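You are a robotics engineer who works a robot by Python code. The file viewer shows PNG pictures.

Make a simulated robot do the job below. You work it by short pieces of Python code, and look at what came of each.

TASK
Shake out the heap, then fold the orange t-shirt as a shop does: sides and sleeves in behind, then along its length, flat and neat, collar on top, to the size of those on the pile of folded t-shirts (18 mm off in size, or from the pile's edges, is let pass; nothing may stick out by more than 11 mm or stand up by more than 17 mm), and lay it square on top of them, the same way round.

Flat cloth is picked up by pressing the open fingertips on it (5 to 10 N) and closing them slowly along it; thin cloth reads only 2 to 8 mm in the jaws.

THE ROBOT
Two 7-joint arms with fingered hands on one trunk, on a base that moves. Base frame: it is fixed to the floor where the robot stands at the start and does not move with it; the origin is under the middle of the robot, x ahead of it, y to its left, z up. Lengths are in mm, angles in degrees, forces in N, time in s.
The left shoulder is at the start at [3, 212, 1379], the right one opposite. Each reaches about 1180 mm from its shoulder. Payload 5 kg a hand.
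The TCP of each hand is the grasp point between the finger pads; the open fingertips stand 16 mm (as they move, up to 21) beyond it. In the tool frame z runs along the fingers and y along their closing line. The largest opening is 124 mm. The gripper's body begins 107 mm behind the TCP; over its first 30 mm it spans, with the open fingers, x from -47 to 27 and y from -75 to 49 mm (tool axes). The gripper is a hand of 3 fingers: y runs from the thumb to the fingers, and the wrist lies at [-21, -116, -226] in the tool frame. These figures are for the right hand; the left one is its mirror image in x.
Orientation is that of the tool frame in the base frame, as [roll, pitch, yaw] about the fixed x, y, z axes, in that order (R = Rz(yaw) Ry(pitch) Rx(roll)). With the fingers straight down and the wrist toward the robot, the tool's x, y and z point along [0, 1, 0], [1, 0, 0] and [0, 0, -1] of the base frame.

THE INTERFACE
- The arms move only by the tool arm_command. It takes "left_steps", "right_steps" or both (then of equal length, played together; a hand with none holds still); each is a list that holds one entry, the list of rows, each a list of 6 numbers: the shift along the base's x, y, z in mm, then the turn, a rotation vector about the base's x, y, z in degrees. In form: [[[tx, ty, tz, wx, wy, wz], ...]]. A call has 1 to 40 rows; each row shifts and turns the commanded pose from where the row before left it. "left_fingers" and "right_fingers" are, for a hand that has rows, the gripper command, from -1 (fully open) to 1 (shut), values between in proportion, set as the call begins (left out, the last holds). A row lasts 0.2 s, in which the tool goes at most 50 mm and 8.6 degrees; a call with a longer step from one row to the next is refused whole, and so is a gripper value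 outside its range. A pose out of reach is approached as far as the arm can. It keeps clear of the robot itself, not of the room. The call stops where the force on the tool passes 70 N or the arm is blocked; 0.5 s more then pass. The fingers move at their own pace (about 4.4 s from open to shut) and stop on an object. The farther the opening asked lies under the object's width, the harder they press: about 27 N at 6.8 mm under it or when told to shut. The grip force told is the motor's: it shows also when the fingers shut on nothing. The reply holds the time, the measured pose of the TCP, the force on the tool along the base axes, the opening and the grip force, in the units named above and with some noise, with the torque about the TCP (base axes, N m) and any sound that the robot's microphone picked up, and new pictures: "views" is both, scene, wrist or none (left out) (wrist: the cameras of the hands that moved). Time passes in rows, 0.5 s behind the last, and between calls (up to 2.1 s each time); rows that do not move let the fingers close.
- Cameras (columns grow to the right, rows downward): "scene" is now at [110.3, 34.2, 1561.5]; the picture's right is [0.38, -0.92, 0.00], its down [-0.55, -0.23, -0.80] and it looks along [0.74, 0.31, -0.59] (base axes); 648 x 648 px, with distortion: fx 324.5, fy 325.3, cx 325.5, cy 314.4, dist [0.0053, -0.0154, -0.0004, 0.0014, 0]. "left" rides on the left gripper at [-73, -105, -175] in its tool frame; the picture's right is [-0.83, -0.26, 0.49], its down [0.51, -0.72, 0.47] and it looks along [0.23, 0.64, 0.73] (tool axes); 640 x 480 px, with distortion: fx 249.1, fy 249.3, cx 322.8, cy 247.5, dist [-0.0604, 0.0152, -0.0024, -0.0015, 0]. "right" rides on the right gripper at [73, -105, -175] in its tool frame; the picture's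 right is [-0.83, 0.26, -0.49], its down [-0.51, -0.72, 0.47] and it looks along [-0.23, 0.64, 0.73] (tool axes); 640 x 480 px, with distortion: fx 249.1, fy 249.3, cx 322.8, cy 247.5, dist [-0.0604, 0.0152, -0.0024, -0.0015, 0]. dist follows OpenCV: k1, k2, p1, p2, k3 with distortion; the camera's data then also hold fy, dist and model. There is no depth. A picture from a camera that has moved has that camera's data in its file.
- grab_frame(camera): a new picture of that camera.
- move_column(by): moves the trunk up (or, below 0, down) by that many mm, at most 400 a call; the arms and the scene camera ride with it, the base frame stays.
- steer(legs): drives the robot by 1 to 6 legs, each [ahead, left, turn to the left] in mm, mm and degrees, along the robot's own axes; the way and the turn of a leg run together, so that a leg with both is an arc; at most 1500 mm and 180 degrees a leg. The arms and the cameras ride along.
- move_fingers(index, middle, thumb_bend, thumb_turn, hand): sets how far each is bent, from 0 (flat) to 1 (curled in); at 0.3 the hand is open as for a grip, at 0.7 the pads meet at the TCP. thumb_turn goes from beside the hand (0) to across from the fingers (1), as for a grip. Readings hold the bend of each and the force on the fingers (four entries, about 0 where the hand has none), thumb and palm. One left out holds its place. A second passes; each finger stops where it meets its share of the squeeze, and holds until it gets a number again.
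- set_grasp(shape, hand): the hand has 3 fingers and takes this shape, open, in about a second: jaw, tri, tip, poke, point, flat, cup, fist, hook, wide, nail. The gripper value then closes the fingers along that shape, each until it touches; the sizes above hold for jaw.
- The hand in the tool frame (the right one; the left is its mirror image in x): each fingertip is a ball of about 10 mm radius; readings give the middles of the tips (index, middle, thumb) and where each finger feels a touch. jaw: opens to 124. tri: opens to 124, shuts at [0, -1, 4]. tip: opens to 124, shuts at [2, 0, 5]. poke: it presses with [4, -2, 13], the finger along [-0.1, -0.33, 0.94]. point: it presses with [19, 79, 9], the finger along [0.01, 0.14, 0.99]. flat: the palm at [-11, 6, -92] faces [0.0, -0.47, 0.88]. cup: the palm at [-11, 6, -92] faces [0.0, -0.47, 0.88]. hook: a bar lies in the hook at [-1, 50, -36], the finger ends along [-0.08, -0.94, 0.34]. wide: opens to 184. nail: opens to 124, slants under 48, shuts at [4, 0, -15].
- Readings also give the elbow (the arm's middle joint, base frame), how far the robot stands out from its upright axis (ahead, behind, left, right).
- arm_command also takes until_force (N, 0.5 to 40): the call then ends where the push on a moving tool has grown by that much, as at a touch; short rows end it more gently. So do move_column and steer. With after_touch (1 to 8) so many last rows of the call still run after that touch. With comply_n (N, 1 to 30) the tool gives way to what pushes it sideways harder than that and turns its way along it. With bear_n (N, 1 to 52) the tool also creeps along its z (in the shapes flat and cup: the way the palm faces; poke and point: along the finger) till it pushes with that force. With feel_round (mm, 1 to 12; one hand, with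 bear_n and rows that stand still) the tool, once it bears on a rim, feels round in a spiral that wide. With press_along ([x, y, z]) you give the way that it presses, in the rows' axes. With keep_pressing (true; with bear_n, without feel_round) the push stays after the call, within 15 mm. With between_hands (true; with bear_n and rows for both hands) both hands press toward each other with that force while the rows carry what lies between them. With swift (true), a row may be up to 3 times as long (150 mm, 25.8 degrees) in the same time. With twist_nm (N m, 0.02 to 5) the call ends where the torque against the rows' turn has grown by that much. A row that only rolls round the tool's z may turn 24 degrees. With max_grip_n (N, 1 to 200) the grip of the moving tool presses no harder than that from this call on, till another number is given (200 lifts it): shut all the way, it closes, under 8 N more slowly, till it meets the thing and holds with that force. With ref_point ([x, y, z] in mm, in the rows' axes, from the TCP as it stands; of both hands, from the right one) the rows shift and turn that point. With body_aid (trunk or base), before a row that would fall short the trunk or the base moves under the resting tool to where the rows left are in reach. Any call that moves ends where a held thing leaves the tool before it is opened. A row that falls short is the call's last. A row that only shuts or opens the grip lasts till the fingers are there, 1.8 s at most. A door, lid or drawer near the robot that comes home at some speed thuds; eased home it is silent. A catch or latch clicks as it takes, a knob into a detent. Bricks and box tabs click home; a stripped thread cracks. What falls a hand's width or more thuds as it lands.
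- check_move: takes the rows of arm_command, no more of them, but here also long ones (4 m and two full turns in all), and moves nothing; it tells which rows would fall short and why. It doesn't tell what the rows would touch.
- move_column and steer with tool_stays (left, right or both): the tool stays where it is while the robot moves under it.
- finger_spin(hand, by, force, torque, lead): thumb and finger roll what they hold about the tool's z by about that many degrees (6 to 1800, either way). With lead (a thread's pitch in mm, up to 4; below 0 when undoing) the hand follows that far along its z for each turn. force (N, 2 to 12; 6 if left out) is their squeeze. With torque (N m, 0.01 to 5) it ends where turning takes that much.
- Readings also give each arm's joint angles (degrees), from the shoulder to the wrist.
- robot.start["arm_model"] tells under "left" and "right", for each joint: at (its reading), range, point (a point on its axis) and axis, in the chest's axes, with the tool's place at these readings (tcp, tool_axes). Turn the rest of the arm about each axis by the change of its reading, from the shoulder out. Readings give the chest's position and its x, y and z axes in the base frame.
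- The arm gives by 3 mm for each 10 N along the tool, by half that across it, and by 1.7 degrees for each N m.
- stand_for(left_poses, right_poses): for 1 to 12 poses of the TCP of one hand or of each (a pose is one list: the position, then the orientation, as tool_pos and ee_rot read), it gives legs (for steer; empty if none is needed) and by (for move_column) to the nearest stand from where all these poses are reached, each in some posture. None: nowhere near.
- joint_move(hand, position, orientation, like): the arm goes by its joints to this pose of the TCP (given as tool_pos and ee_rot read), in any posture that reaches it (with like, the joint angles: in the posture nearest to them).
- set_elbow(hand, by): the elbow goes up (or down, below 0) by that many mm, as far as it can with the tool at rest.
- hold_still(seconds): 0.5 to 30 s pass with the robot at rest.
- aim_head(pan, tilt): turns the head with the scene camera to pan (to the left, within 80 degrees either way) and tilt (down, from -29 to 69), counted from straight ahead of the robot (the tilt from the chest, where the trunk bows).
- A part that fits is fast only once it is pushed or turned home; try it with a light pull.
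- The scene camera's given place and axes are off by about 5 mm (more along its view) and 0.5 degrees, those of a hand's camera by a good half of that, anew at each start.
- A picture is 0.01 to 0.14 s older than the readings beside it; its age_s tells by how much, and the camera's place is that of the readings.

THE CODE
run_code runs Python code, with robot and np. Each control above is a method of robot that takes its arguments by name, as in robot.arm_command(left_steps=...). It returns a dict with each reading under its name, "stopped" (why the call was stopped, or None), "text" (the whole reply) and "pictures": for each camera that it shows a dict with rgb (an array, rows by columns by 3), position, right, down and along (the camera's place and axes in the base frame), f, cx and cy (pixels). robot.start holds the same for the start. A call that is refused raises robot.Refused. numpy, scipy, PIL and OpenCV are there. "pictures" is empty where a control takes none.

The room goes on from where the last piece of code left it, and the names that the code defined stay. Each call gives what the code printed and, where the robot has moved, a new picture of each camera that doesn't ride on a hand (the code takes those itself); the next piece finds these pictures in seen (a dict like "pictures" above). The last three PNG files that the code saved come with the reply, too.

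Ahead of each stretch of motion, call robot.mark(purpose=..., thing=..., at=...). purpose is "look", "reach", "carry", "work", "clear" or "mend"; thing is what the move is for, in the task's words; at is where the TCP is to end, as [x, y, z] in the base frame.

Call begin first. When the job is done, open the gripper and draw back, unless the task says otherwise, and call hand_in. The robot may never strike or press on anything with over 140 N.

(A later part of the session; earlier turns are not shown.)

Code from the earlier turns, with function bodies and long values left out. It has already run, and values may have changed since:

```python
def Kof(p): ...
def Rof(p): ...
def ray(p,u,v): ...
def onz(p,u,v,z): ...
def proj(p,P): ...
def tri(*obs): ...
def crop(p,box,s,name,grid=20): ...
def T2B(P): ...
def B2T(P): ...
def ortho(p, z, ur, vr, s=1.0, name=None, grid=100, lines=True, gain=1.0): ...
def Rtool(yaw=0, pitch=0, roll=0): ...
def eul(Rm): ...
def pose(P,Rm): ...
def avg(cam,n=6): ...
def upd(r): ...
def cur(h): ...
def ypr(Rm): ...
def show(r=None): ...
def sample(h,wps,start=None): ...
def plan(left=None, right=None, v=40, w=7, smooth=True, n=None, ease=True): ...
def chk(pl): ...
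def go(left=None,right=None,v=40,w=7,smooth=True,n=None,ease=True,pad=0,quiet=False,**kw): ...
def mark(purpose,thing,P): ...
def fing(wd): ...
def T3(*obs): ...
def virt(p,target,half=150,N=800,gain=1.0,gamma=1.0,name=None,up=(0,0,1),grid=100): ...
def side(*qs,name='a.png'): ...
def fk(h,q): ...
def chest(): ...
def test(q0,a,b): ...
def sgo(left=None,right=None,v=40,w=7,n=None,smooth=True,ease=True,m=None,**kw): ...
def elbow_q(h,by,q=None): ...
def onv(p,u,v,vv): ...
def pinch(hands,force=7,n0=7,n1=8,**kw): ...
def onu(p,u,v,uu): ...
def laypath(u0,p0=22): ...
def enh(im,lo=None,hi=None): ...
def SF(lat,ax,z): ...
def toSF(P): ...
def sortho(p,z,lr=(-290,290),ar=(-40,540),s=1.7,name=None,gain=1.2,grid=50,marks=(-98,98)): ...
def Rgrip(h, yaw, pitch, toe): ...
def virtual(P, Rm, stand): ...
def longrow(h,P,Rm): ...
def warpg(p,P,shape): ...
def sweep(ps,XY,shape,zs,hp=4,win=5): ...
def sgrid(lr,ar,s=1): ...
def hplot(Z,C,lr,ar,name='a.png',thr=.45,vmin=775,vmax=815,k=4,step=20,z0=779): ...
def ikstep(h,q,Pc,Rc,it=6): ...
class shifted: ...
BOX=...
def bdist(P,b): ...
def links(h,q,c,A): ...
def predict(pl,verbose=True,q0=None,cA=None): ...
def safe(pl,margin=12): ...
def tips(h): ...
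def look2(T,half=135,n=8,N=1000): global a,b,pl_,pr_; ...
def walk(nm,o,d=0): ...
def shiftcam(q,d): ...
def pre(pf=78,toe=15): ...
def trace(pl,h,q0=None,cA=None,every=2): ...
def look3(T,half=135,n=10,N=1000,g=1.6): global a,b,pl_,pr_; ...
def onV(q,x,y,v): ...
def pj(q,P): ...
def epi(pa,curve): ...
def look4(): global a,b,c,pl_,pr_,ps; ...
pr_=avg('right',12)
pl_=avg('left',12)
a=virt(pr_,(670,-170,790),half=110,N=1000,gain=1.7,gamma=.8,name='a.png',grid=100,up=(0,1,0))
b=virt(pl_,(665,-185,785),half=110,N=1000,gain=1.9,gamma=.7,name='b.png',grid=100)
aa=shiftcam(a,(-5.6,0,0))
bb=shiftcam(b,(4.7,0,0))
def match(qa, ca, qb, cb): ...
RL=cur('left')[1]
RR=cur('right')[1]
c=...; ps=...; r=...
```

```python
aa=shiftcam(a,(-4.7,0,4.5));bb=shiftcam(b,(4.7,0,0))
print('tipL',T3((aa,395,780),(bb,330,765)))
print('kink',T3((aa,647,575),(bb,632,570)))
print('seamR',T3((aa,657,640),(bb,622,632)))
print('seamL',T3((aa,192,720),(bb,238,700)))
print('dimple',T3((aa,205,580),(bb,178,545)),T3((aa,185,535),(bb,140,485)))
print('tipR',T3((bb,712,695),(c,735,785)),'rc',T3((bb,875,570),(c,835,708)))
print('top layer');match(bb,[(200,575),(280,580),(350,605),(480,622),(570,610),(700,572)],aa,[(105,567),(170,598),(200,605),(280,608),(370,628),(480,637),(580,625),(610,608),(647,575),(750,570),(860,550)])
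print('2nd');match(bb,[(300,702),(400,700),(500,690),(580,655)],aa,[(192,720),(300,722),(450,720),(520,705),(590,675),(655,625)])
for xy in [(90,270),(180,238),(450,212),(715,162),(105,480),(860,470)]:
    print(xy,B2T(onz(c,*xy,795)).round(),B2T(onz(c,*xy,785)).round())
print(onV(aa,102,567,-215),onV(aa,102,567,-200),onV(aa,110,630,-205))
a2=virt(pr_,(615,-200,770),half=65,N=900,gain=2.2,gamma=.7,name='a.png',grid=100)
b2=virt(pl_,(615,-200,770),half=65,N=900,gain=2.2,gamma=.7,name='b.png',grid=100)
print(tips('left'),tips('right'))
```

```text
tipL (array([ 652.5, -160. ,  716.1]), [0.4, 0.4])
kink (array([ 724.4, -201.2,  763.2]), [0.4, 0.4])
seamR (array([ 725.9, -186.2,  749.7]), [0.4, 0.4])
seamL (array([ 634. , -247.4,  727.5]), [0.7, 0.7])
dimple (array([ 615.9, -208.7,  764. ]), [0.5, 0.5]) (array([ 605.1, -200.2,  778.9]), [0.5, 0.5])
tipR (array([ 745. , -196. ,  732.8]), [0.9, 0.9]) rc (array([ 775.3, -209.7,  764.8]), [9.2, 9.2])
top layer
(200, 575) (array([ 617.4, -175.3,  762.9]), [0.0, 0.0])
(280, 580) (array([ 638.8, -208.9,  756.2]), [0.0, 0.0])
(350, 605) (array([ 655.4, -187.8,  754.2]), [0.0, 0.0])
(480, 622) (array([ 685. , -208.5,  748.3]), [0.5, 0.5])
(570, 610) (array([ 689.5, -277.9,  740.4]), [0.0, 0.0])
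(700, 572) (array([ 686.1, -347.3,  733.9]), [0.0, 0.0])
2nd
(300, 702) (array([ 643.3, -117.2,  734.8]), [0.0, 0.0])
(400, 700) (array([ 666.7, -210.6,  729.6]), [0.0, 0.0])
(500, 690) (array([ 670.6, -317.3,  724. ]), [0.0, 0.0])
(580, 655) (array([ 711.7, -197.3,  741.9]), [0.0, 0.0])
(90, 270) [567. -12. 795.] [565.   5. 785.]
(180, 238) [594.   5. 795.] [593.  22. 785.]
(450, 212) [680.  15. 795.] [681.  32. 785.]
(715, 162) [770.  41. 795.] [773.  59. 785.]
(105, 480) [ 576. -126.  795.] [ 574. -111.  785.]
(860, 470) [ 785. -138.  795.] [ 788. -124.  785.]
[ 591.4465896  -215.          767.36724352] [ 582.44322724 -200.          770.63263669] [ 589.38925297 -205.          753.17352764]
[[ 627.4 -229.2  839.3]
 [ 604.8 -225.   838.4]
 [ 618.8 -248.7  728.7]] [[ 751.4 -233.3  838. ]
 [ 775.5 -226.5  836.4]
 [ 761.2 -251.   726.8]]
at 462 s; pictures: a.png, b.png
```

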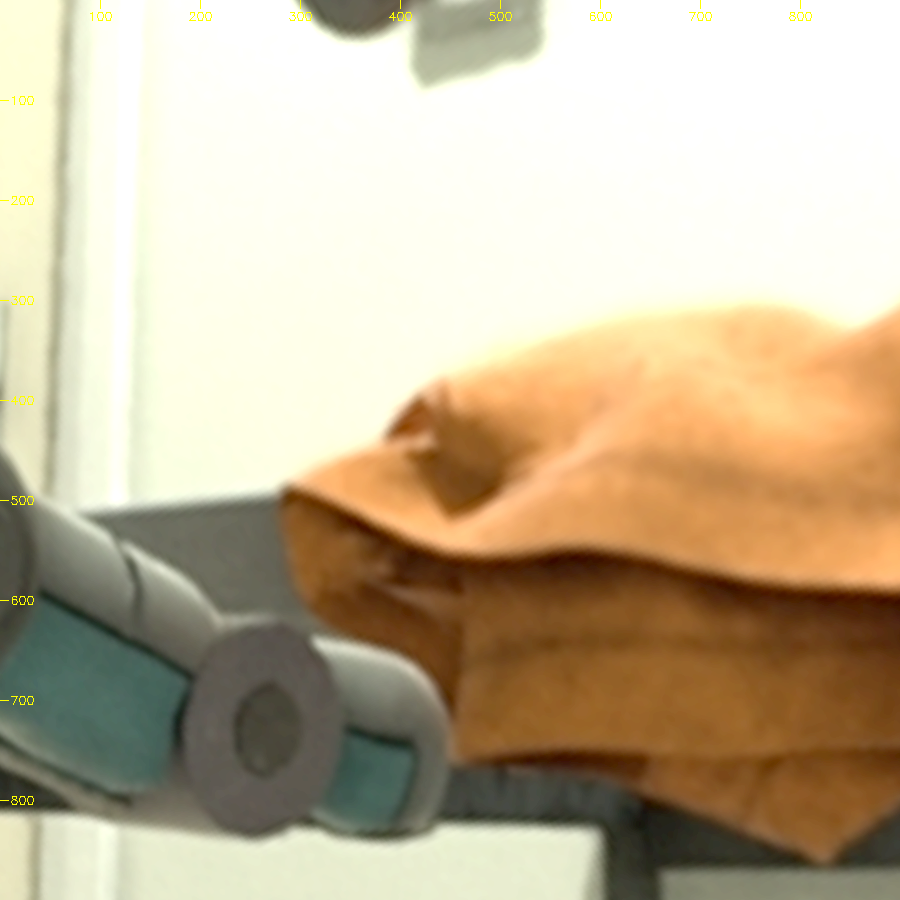

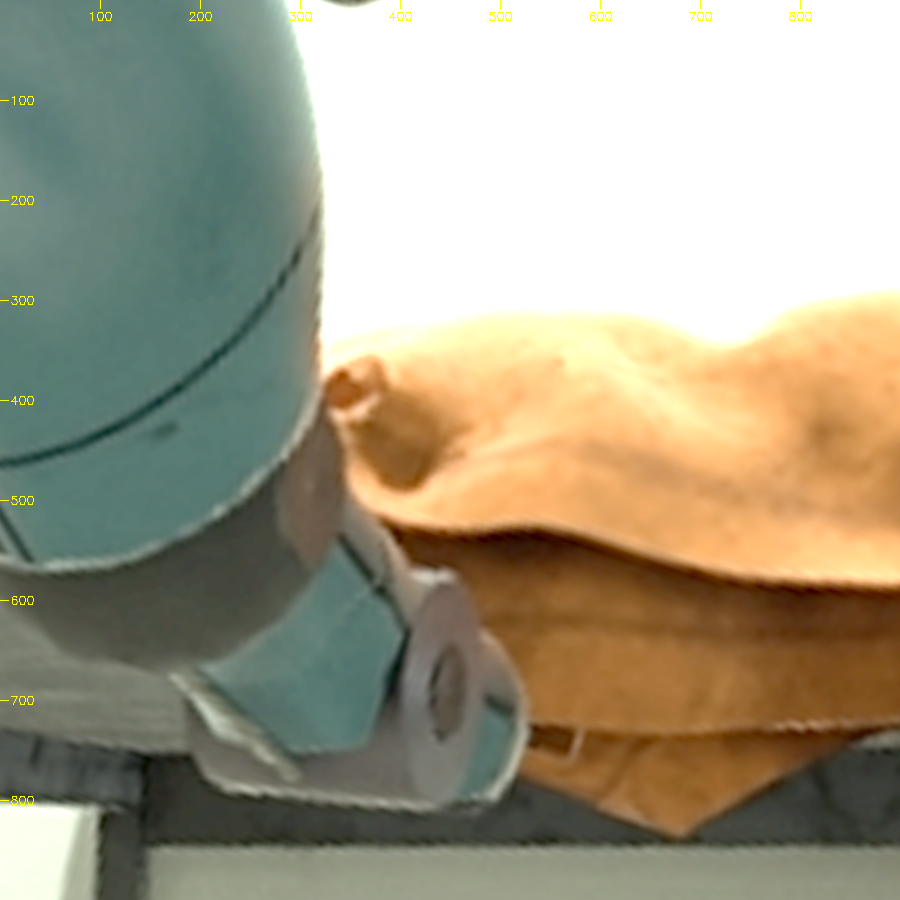

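```python
r=sgo(left=[((617.5,-228,768),Rgrip('left',90,84,15))],right=[((759,-228,774),Rgrip('right',90,84,15))],n=5,left_fingers=-1,right_fingers=-1,pad=1,m=('reach','orange t-shirt: collar end',(759,-228,774)))
look3((690,-180,760),half=135,g=2.2)
print(tips('left'),tips('right'))
```

```text
left clear (127, 'table', 10) err 0.0 elbow [ 250. -787.  674.] q [  47.   28.  -42.  106. -110.  -38.  131.]
right clear (126, 'table', 10) err 0.0 elbow [ 844. -890.  617.] q [ 30.  -4.  -0. 108. -37.  22.  39.]
stopped: None
left P [ 617.8 -228.3  768.7] ypr [ 88.3  84.3 -13.3] F [1.4 0.  0.8] w 117.6 g 0.1 elbow [ 248. -786.  675.] q [  47.   28.  -43.  106. -110.  -39.  131.]
right P [ 759.2 -228.1  774. ] ypr [88.4 83.7 16.7] F [-0.2 -0.7  0.2] w 118.9 g 0.0 elbow [ 984. -867.  627.] q [ 32.  14. -15. 109.  29.  20. -16.]
t 465.4 base [ 670. -987.] 91.8 out [780.0, 300.0, 510.0, 390.0] chest [ 667. -901. 1107.]
[[ 627.6 -219.6  839. ]
 [ 604.1 -211.7  839.5]
 [ 617.8 -233.1  696.8]] [[ 749.8 -218.6  844.4]
 [ 773.1 -211.4  843.5]
 [ 758.4 -233.6  701.4]]
at 469 s; pictures: scene, a.png, b.png
```

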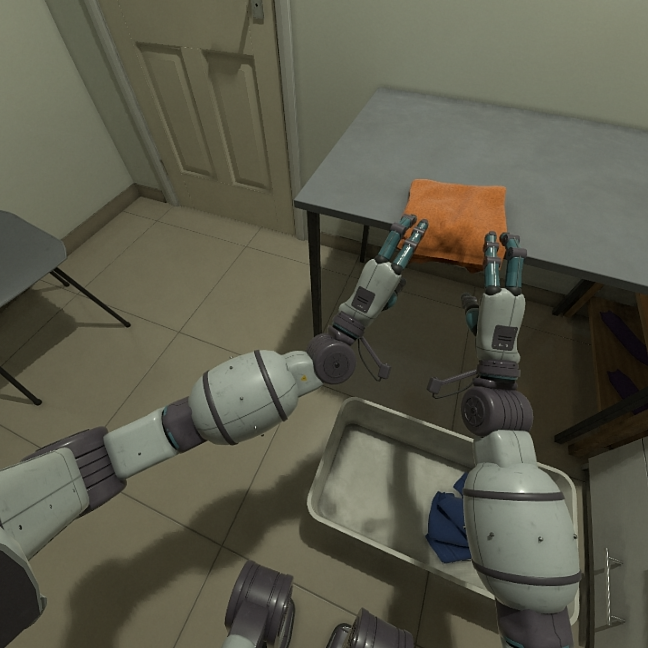

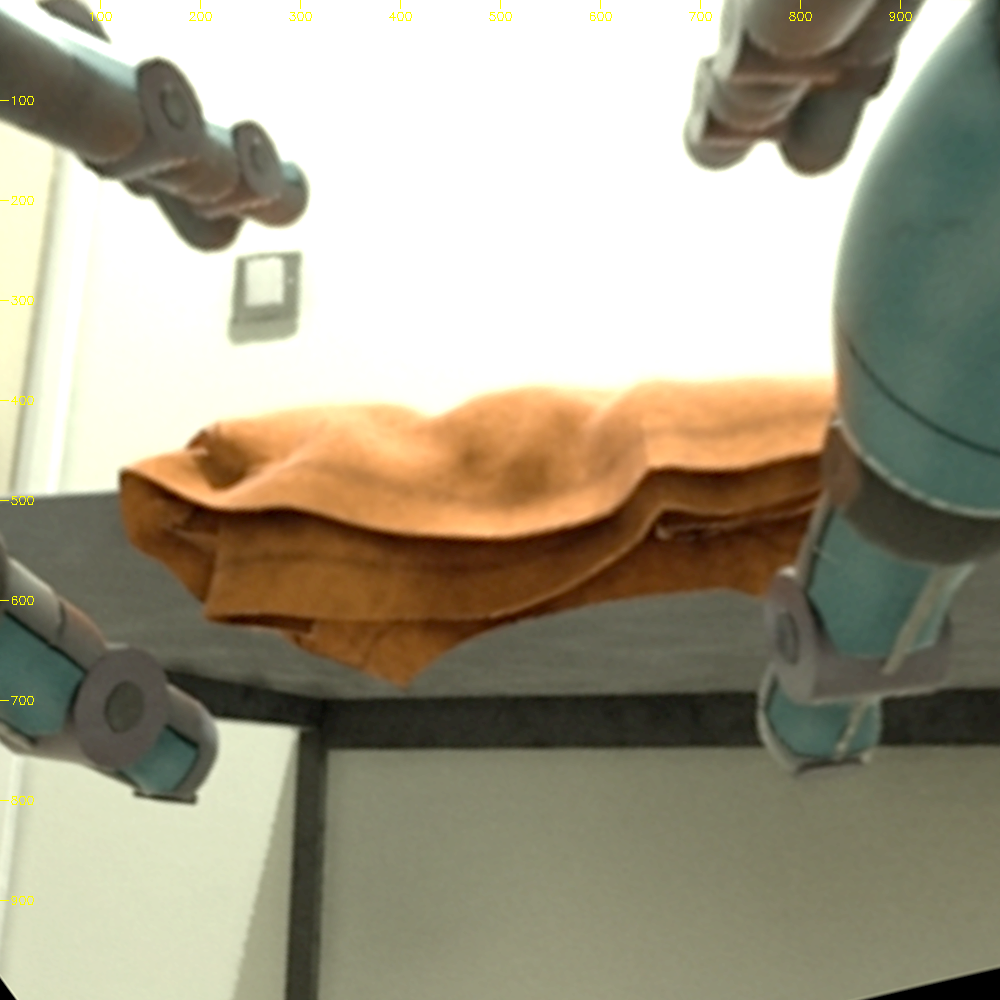

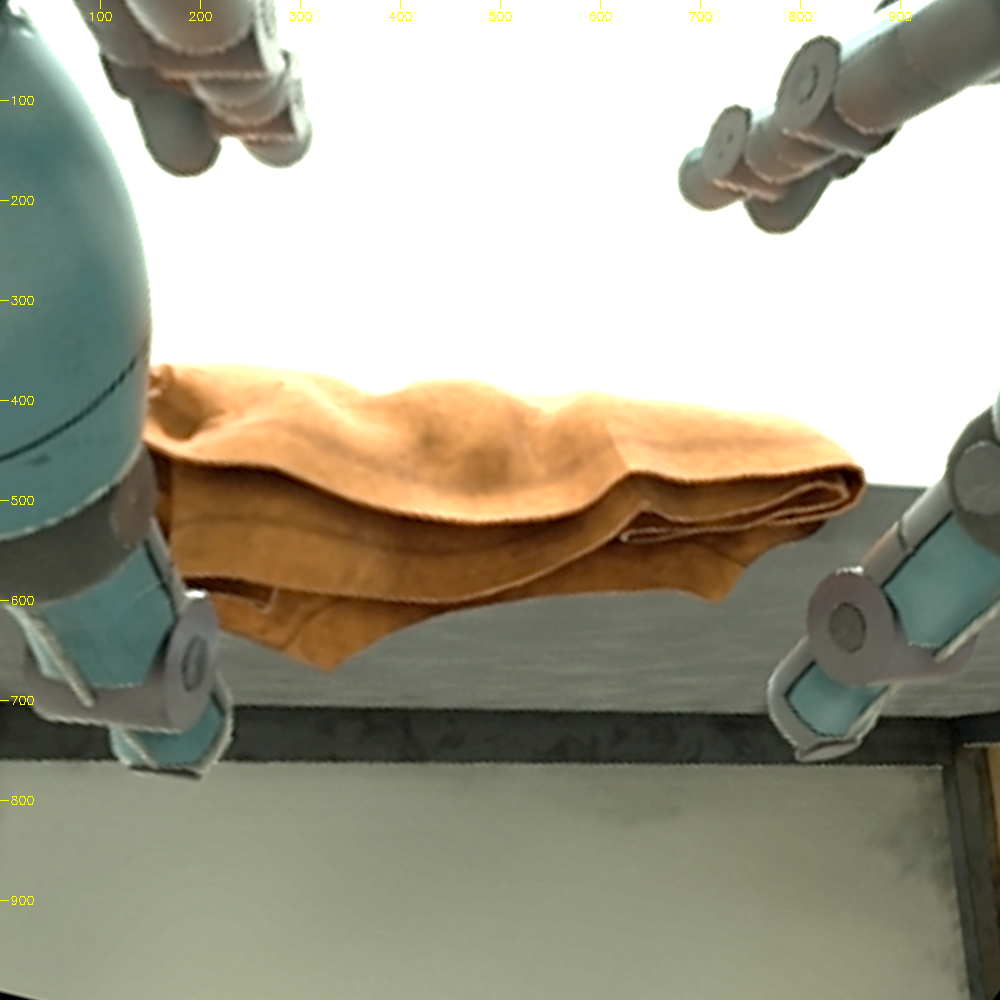

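```python
aa=shiftcam(a,(-4.7,0,4.5));bb=shiftcam(b,(4.7,0,0))
for nm,pa,pb in [('tipL',(403,686),(328,671)),('notch',(317,630),(275,600)),('kink',(650,467),(632,472)),('seamR',(660,535),(623,540)),('dimple',(217,487),(185,432)),('seamL top',(218,520),(170,475)),('bump',(450,505),(450,505))][:-1]:
    print(nm,T3((aa,*pa),(bb,*pb)))
print('thumbL',T3((aa,123,708),(bb,195,662)),'thumbR',T3((aa,787,632),(bb,848,627)))
print('idxL',T3((aa,280,192),(bb,282,138)),'idxR',T3((aa,715,140),(bb,706,182)))
print(B2T(aa['position']),B2T(bb['position']))
for v in (-175,-190,-205):
    print(v,'a: seamL bottom',onV(aa,207,618,v).round(),'Lcorner',onV(aa,121,472,v).round(),'Lside',onV(aa,135,550,v).round(),'| b: tipR',onV(bb,718,601,v).round(),'shR',onV(bb,805,540,v).round(),'rc',onV(bb,864,475,v).round())
a2=virt(pr_,(625,-185,745),half=60,N=900,gain=3.0,gamma=.75,name='a.png',grid=100)
b2=virt(pl_,(750,-190,755),half=60,N=900,gain=3.0,gamma=.75,name='b.png',grid=100)
```

```text
tipL (array([ 651.6, -151.4,  717.3]), [0.6, 0.6])
notch (array([ 637.6, -186. ,  729.5]), [0.2, 0.2])
kink (array([ 726.1, -198.2,  764.9]), [0.9, 0.9])
seamR (array([ 727.7, -183.8,  750.8]), [1.3, 1.3])
dimple (array([ 615.3, -204.2,  764.8]), [0.0, 0.0])
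seamL top (array([ 611.2, -193.8,  758.1]), [0.7, 0.7])
thumbL (array([ 628.7, -259.5,  704.8]), [0.5, 0.5]) thumbR (array([ 749. , -255.2,  715.8]), [1.2, 1.2])
idxL (array([ 632.7, -215.9,  840.9]), [1.1, 1.1]) idxR (array([ 745.8, -213. ,  844.8]), [0.8, 0.8])
[ 729.68573879 -426.86560726  694.1       ] [ 648.2855607 -426.2931926  682.8      ]
-175 a: seamL bottom [ 601. -175.  736.] Lcorner [ 569. -175.  780.] Lside [ 576. -175.  756.] | b: tipR [ 758. -175.  736.] shR [ 786. -175.  755.] rc [ 807. -175.  776.]
-190 a: seamL bottom [ 608. -190.  733.] Lcorner [ 578. -190.  775.] Lside [ 585. -190.  752.] | b: tipR [ 751. -190.  732.] shR [ 777. -190.  750.] rc [ 797. -190.  770.]
-205 a: seamL bottom [ 616. -205.  731.] Lcorner [ 588. -205.  770.] Lside [ 594. -205.  749.] | b: tipR [ 744. -205.  729.] shR [ 769. -205.  746.] rc [ 788. -205.  765.]
at 469 s; pictures: a.png, b.png
```

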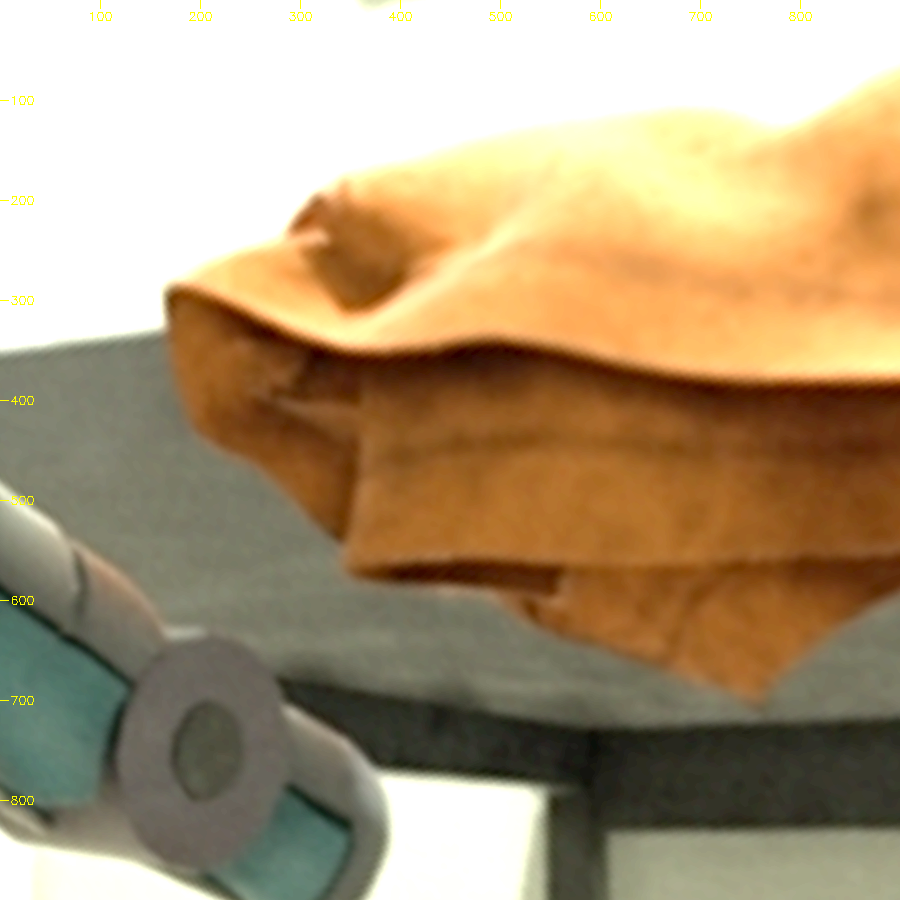

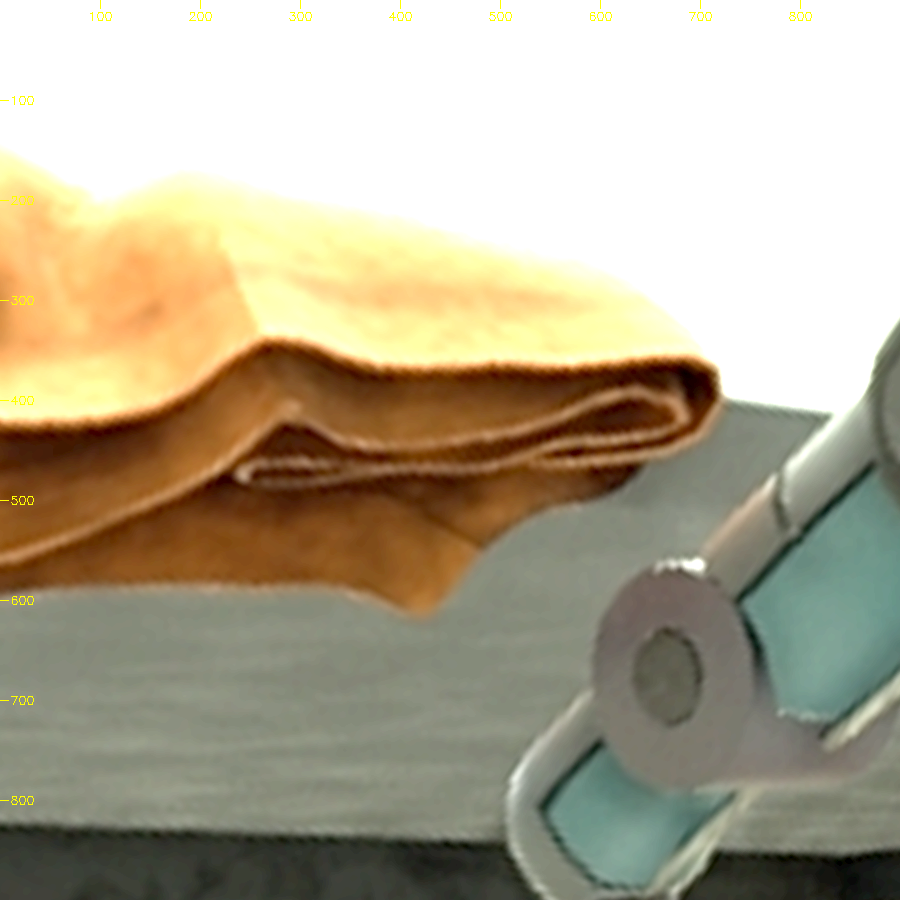

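```python
for h in ('left','right'): print(h,[j['range'] for j in robot.start['arm_model'][h]['joints']] if 'joints' in robot.start['arm_model'][h] else robot.start['arm_model'][h])
for pt in (90,95,100):
    print(pt)
    pl=plan(left=[((617.5,-200,755),Rgrip('left',90,pt,15)),((617.5,-145,755),Rgrip('left',90,pt,15)),((617.5,-190,825),Rgrip('left',90,pt-4,15))],
            right=[((759,-200,765),Rgrip('right',90,pt,15)),((759,-160,765),Rgrip('right',90,pt,15)),((759,-185,825),Rgrip('right',90,pt-4,15))],v=20)
    print(safe(pl))
print(BOX)
```

```text
left {'at': [28.52, 38.4, 21.14, 102.04, 41.3, -97.39, -8.15], 'range': [[-66.0, 170.0], [-23.0, 147.0], [-147.0, 147.0], [2.0, 144.0], [-164.0, 164.0], [-115.0, 115.0], [-172.0, 172.0]], 'point': [[20.0, 127.9, 0.0], [20.0, 211.7, 0.0], [73.7, 300.9, -98.8], [224.6, 519.0, -306.4], [330.5, 563.7, -216.7], [516.3, 607.8, 15.0], [554.4, 607.8, -24.7]], 'axis': [[0.0, -1.0, 0.0], [0.8787, 0.0, 0.4774], [-0.3742, -0.6211, 0.6886], [0.5935, -0.731, -0.3368], [-0.6188, -0.147, -0.7716], [0.1063, -0.989, 0.1031], [-0.6922, 0.0008, 0.7217]], 'slides': [False, False, False, False, False, False, False], 'tcp': [658.1, 586.0, -195.1], 'tool_axes': [[-0.0041, 1.0, -0.0051], [0.993, 0.0047, 0.1184], [0.1184, -0.0046, -0.9929]]}
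right {'at': [58.55, 14.1, -45.85, 86.33, 20.39, -86.91, 42.78], 'range': [[-66.0, 170.0], [-23.0, 147.0], [-147.0, 147.0], [2.0, 144.0], [-164.0, 164.0], [-115.0, 115.0], [-172.0, 172.0]], 'point': [[20.0, -128.0, 0.0], [20.0, -211.7, 0.0], [138.7, -246.7, -72.6], [434.2, -303.3, -224.1], [542.4, -217.7, -177.0], [712.0, -13.8, -36.0], [750.1, -13.7, -75.7]], 'axis': [[0.0, -1.0, 0.0], [-0.5218, 0.0, -0.8531], [0.8274, -0.2436, -0.5061], [0.2297, -0.6755, 0.7006], [0.5645, 0.6789, 0.4695], [0.4915, -0.7334, 0.4696], [0.6926, 0.0023, -0.7213]], 'slides': [False, False, False, False, False, False, False], 'tcp': [853.7, 8.1, -246.1], 'tool_axes': [[-0.0022, 1.0, 0.0011], [0.9929, 0.002, 0.1191], [0.1191, 0.0014, -0.9929]]}
90
left clear (43, 'table', 10) err 0.0 elbow [ 263. -754.  677.] q [  51.   26.  -39.  106. -107.  -34.  128.]
right clear (58, 'table', 10) err 0.0 elbow [ 975. -816.  629.] q [ 39.  13. -14. 108.  29.  17. -16.]
True
95
left clear (43, 'table', 10) err 0.0 elbow [ 255. -741.  686.] q [  53.   27.  -43.  103. -114.  -40.  135.]
right clear (57, 'table', 10) err 0.0 elbow [ 989. -806.  634.] q [ 40.  15. -16. 104.  28.  25. -15.]
True
100
left clear (43, 'table', 10) err 0.0 elbow [ 253. -728.  692.] q [  55.   27.  -45.   99. -120.  -46.  140.]
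right clear (56, 'table', 10) err 0.0 elbow [ 998. -795.  638.] q [ 41.  16. -18. 101.  26.  32. -14.]
True
{'table': ((330, -162, 752), (1350, 540, 780)), 'side': ((1345, -165, 0), (1900, 540, 780)), 'chest': ((1312, -935, 0), (1900, -160, 805)), 'clutter': ((1400, -935, 800), (1900, -230, 860)), 'lid': ((1600, -960, 800), (1900, -450, 1120)), 'pile': ((1375, -148, 780), (1580, 95, 835)), 'wall': ((-500, 535, 0), (2000, 600, 2500))}
at 471 s; pictures: scene
```

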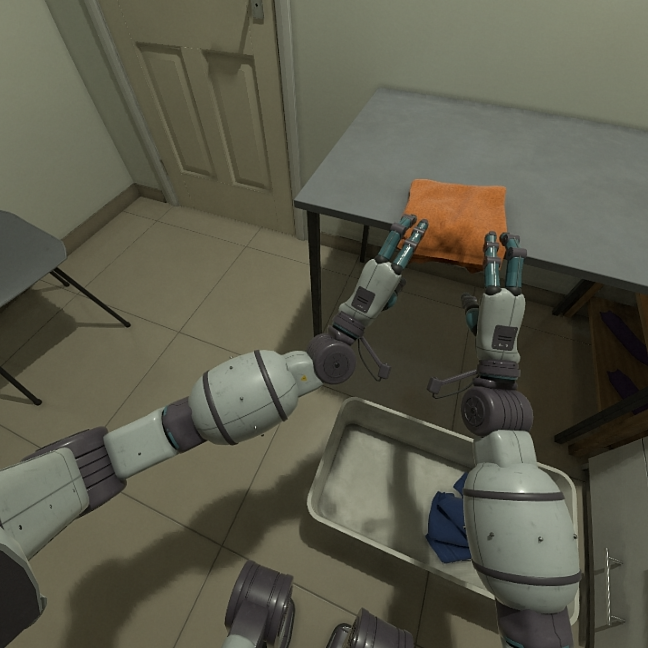

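```python
def TH_(h,u,v,z,w,pitch,yaw=90,toe=15):
    Rm=Rgrip(h,yaw,pitch,toe);loc=np.array([0,-(min(w,122)/2+11),2.])
    return (tuple(np.array([u,v,z])-B2T(Rm@loc)),Rm)
r=sgo(left=[TH_('left',617.5,-205,690,122,92),TH_('left',617.5,-138,692,122,96)],right=[TH_('right',759,-215,697,122,90),TH_('right',759,-167,698,122,94)],v=22,m=('reach','orange t-shirt: collar end',(759,-172,770)),quiet=True)
print(r['stopped'],tips('left'),tips('right'))
if not r['stopped']:
    r=sgo(left=[TH_('left',617.5,-138,715,92,96)],right=[TH_('right',759,-167,718,92,94)],n=5,left_fingers=fing(92),right_fingers=fing(92))
    print(tips('left'),tips('right'))
    look3((690,-175,755),half=125,g=2.4)
```

```text
left clear (44, 'table', 10) err 0.0 elbow [ 274. -695.  697.] q [  60.   25.  -50.   86. -125.  -52.  148.]
right clear (71, 'table', 10) err 0.0 elbow [ 996. -792.  638.] q [ 42.  16. -20.  94.  25.  37. -12.]
None [[ 626.4 -152.7  833.9]
 [ 602.8 -145.1  835.8]
 [ 617.5 -137.8  691.8]] [[ 750.2 -177.2  841.2]
 [ 773.5 -170.   841.8]
 [ 758.9 -166.7  698.7]]
left clear (42, 'table', 10) err 0.0 elbow [ 271. -692.  699.] q [  60.   25.  -50.   87. -123.  -52.  147.]
right clear (70, 'table', 10) err 0.0 elbow [ 994. -791.  638.] q [ 42.  16. -20.  95.  25.  36. -12.]
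stopped: None
left P [ 617.  -145.9  771.2] ypr [-89.5  84.  164.5] F [ 1.5 -0.   0.7] w 92.9 g 0.1 elbow [ 274. -694.  697.] q [  60.   25.  -49.   86. -124.  -52.  148.]
right P [ 759.2 -173.   773.9] ypr [ -90.7   85.9 -164.2] F [-0.3 -1.   0. ] w 85.9 g 0.0 elbow [ 994. -792.  638.] q [ 42.  16. -20.  95.  25.  36. -12.]
t 476.9 base [ 670. -987.] 91.8 out [860.0, 300.0, 480.0, 410.0] chest [ 667. -901. 1107.]
[[ 625.9 -148.7  825.6]
 [ 603.6 -142.7  826. ]
 [ 618.6 -135.9  716.3]] [[ 748.9 -173.2  822.8]
 [ 773.2 -167.9  827.7]
 [ 758.6 -165.   727.5]]
at 478 s; pictures: scene, a.png, b.png
```

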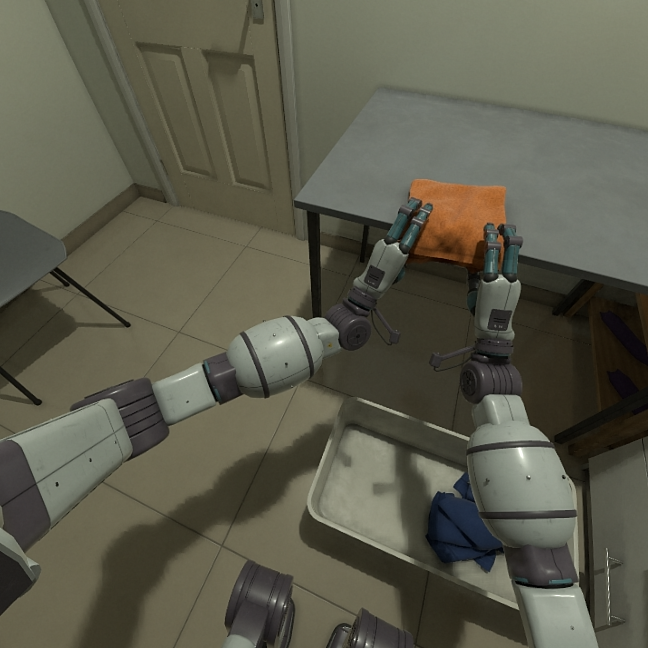

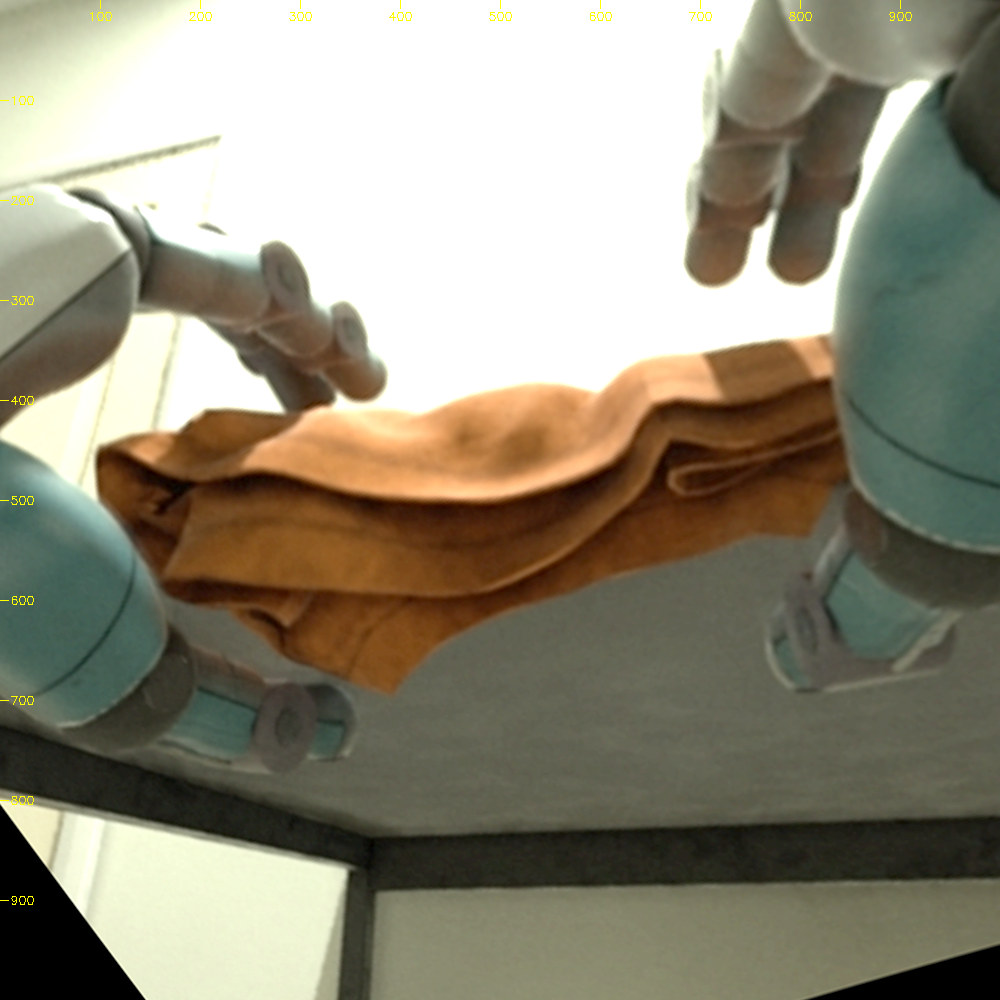

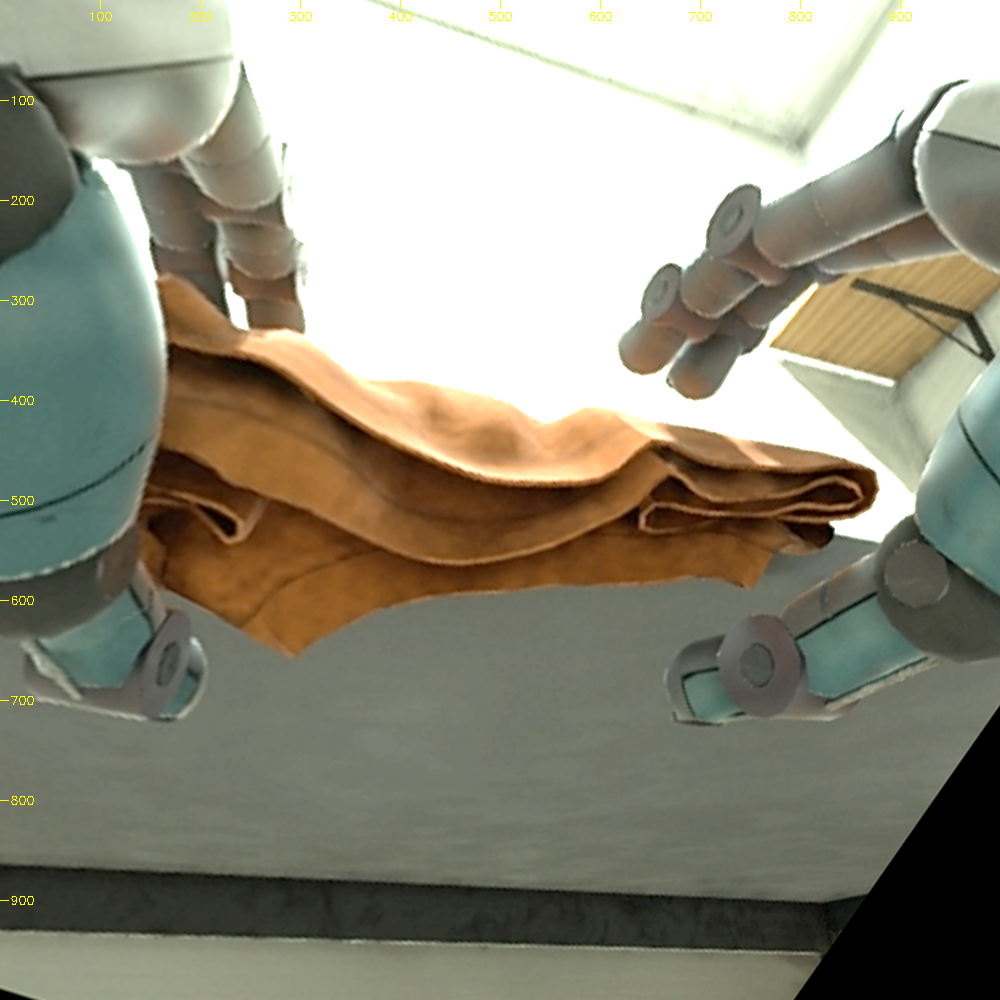

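```python
aa=shiftcam(a,(-4.7,0,4.5));bb=shiftcam(b,(4.7,0,0))
for nm,pa,pb in [('tipL',(393,693),(293,658)),('tipR',(808,537),(750,588)),('notch',(295,622),(235,540)),('kink',(660,403),(655,445)),('seamR',(672,487),(643,522)),('seam shoulderL',(355,678),(243,632)),('jointL',(288,727),(168,662)),('jointR',(805,628),(757,663))]:
    print(nm,T3((aa,*pa),(bb,*pb)))
a2=virt(pr_,(625,-170,740),half=55,N=900,gain=3.2,gamma=.75,name='a.png',grid=100)
b2=virt(pl_,(755,-190,750),half=55,N=900,gain=3.2,gamma=.75,name='b.png',grid=100)
r=robot.hold_still(seconds=0.5) if False else None
```

```text
tipL (array([ 651.6, -152.2,  718. ]), [1.2, 1.2])
tipR (array([ 754.1, -187. ,  734.6]), [0.9, 0.9])
notch (array([ 635.8, -179.6,  729.7]), [0.3, 0.3])
kink (array([ 727.6, -196.9,  765.4]), [1.3, 1.3])
seamR (array([ 728. , -185.7,  750.1]), [1.5, 1.5])
seam shoulderL (array([ 639.5, -149.5,  723.7]), [1.0, 1.0])
jointL (array([ 626.7, -159.9,  709.7]), [0.3, 0.3])
jointR (array([ 750. , -189.1,  714.3]), [1.1, 1.1])
at 478 s; pictures: a.png, b.png
```

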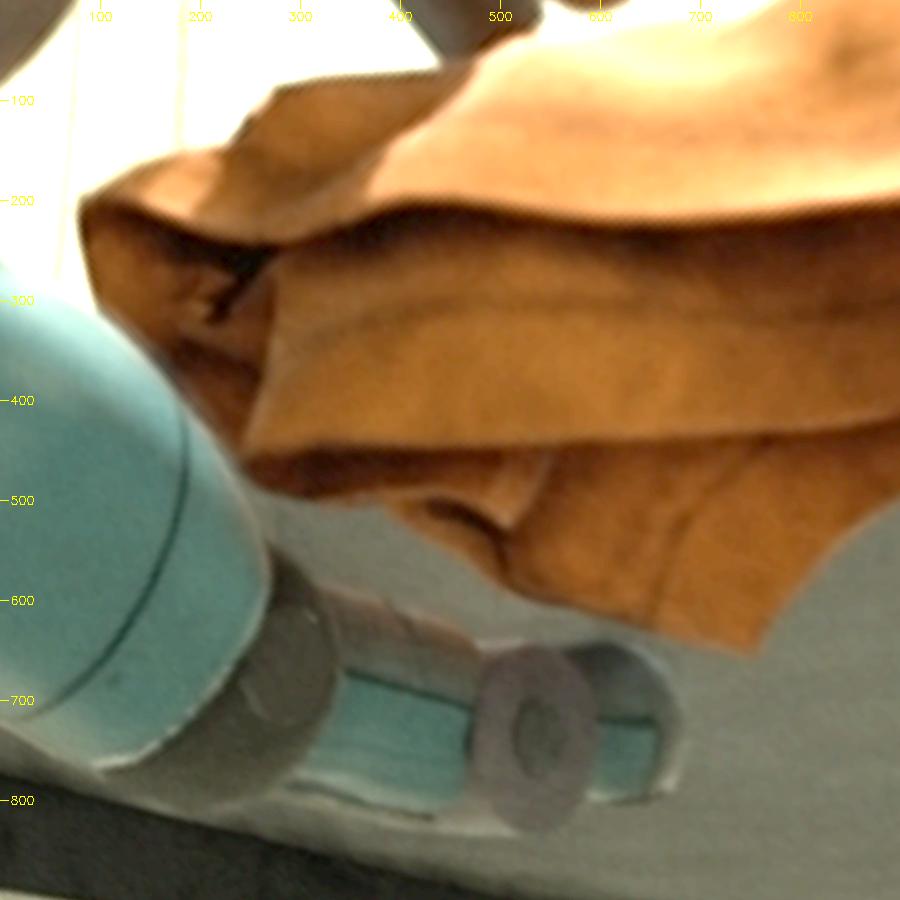

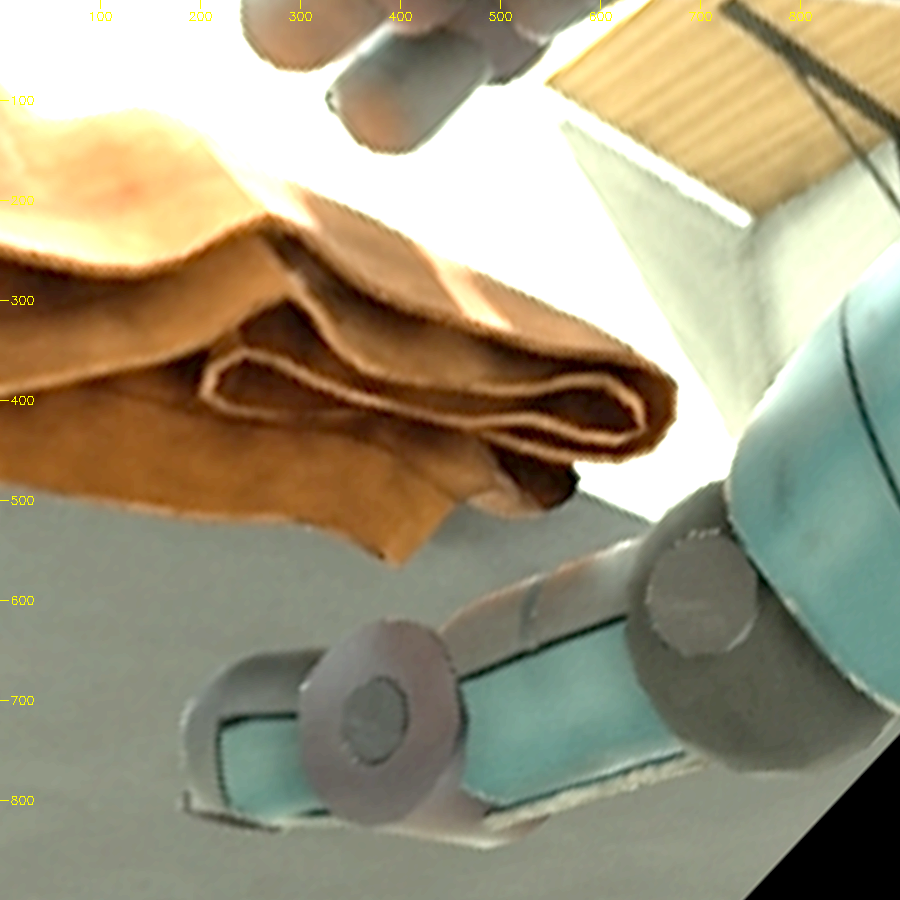

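```python
Lp=[(-134,725,96),(-148,731,96),(-163,739,96),(-176,752,95),(-185,768,93),(-187,778,92)]
Rp_=[(-165,727,94),(-167,734,94),(-174,743,94),(-180,754,93),(-184,768,92),(-184,778,92)]
r=sgo(left=[TH_('left',617.5,v,z,92,p) for v,z,p in Lp],right=[TH_('right',759,v,z,92,p) for v,z,p in Rp_],v=9,m=('reach','orange t-shirt: collar end',(759,-186,834)))
print(tips('left'),tips('right'))
look3((690,-195,790),half=125,g=2.2)
ps=avg('scene',12);c=virt(ps,(685,-130,785),half=140,N=1000,gain=1.6,gamma=.8,name='c.png',grid=100)
```

```text
left clear (38, 'table', 10) err 0.0 elbow [ 253. -738.  688.] q [  54.   27.  -43.  103. -115.  -40.  135.]
right clear (68, 'table', 10) err 0.0 elbow [ 987. -806.  633.] q [ 40.  15. -16. 105.  27.  25. -15.]
stopped: None
left P [ 616.7 -190.6  834.5] ypr [-92.9  88.1 168.1] F [1.3 0.2 0.7] w 89.9 g 0.0 elbow [ 255. -739.  686.] q [  54.   27.  -42.  103. -115.  -40.  135.]
right P [ 759.8 -187.5  835.4] ypr [ -86.    88.  -168.7] F [-0.1 -0.7  0.4] w 91.0 g 0.0 elbow [ 989. -805.  634.] q [ 40.  15. -16. 105.  27.  25. -14.]
t 481.0 base [ 670. -987.] 91.8 out [810.0, 300.0, 500.0, 400.0] chest [ 667. -901. 1107.]
[[ 625.  -189.9  889.9]
 [ 603.2 -184.4  889.6]
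 [ 617.2 -186.   777.2]] [[ 749.9 -186.8  890.3]
 [ 774.1 -180.3  891.9]
 [ 758.6 -182.3  778.9]]
at 481 s; pictures: scene, a.png, b.png, c.png
```

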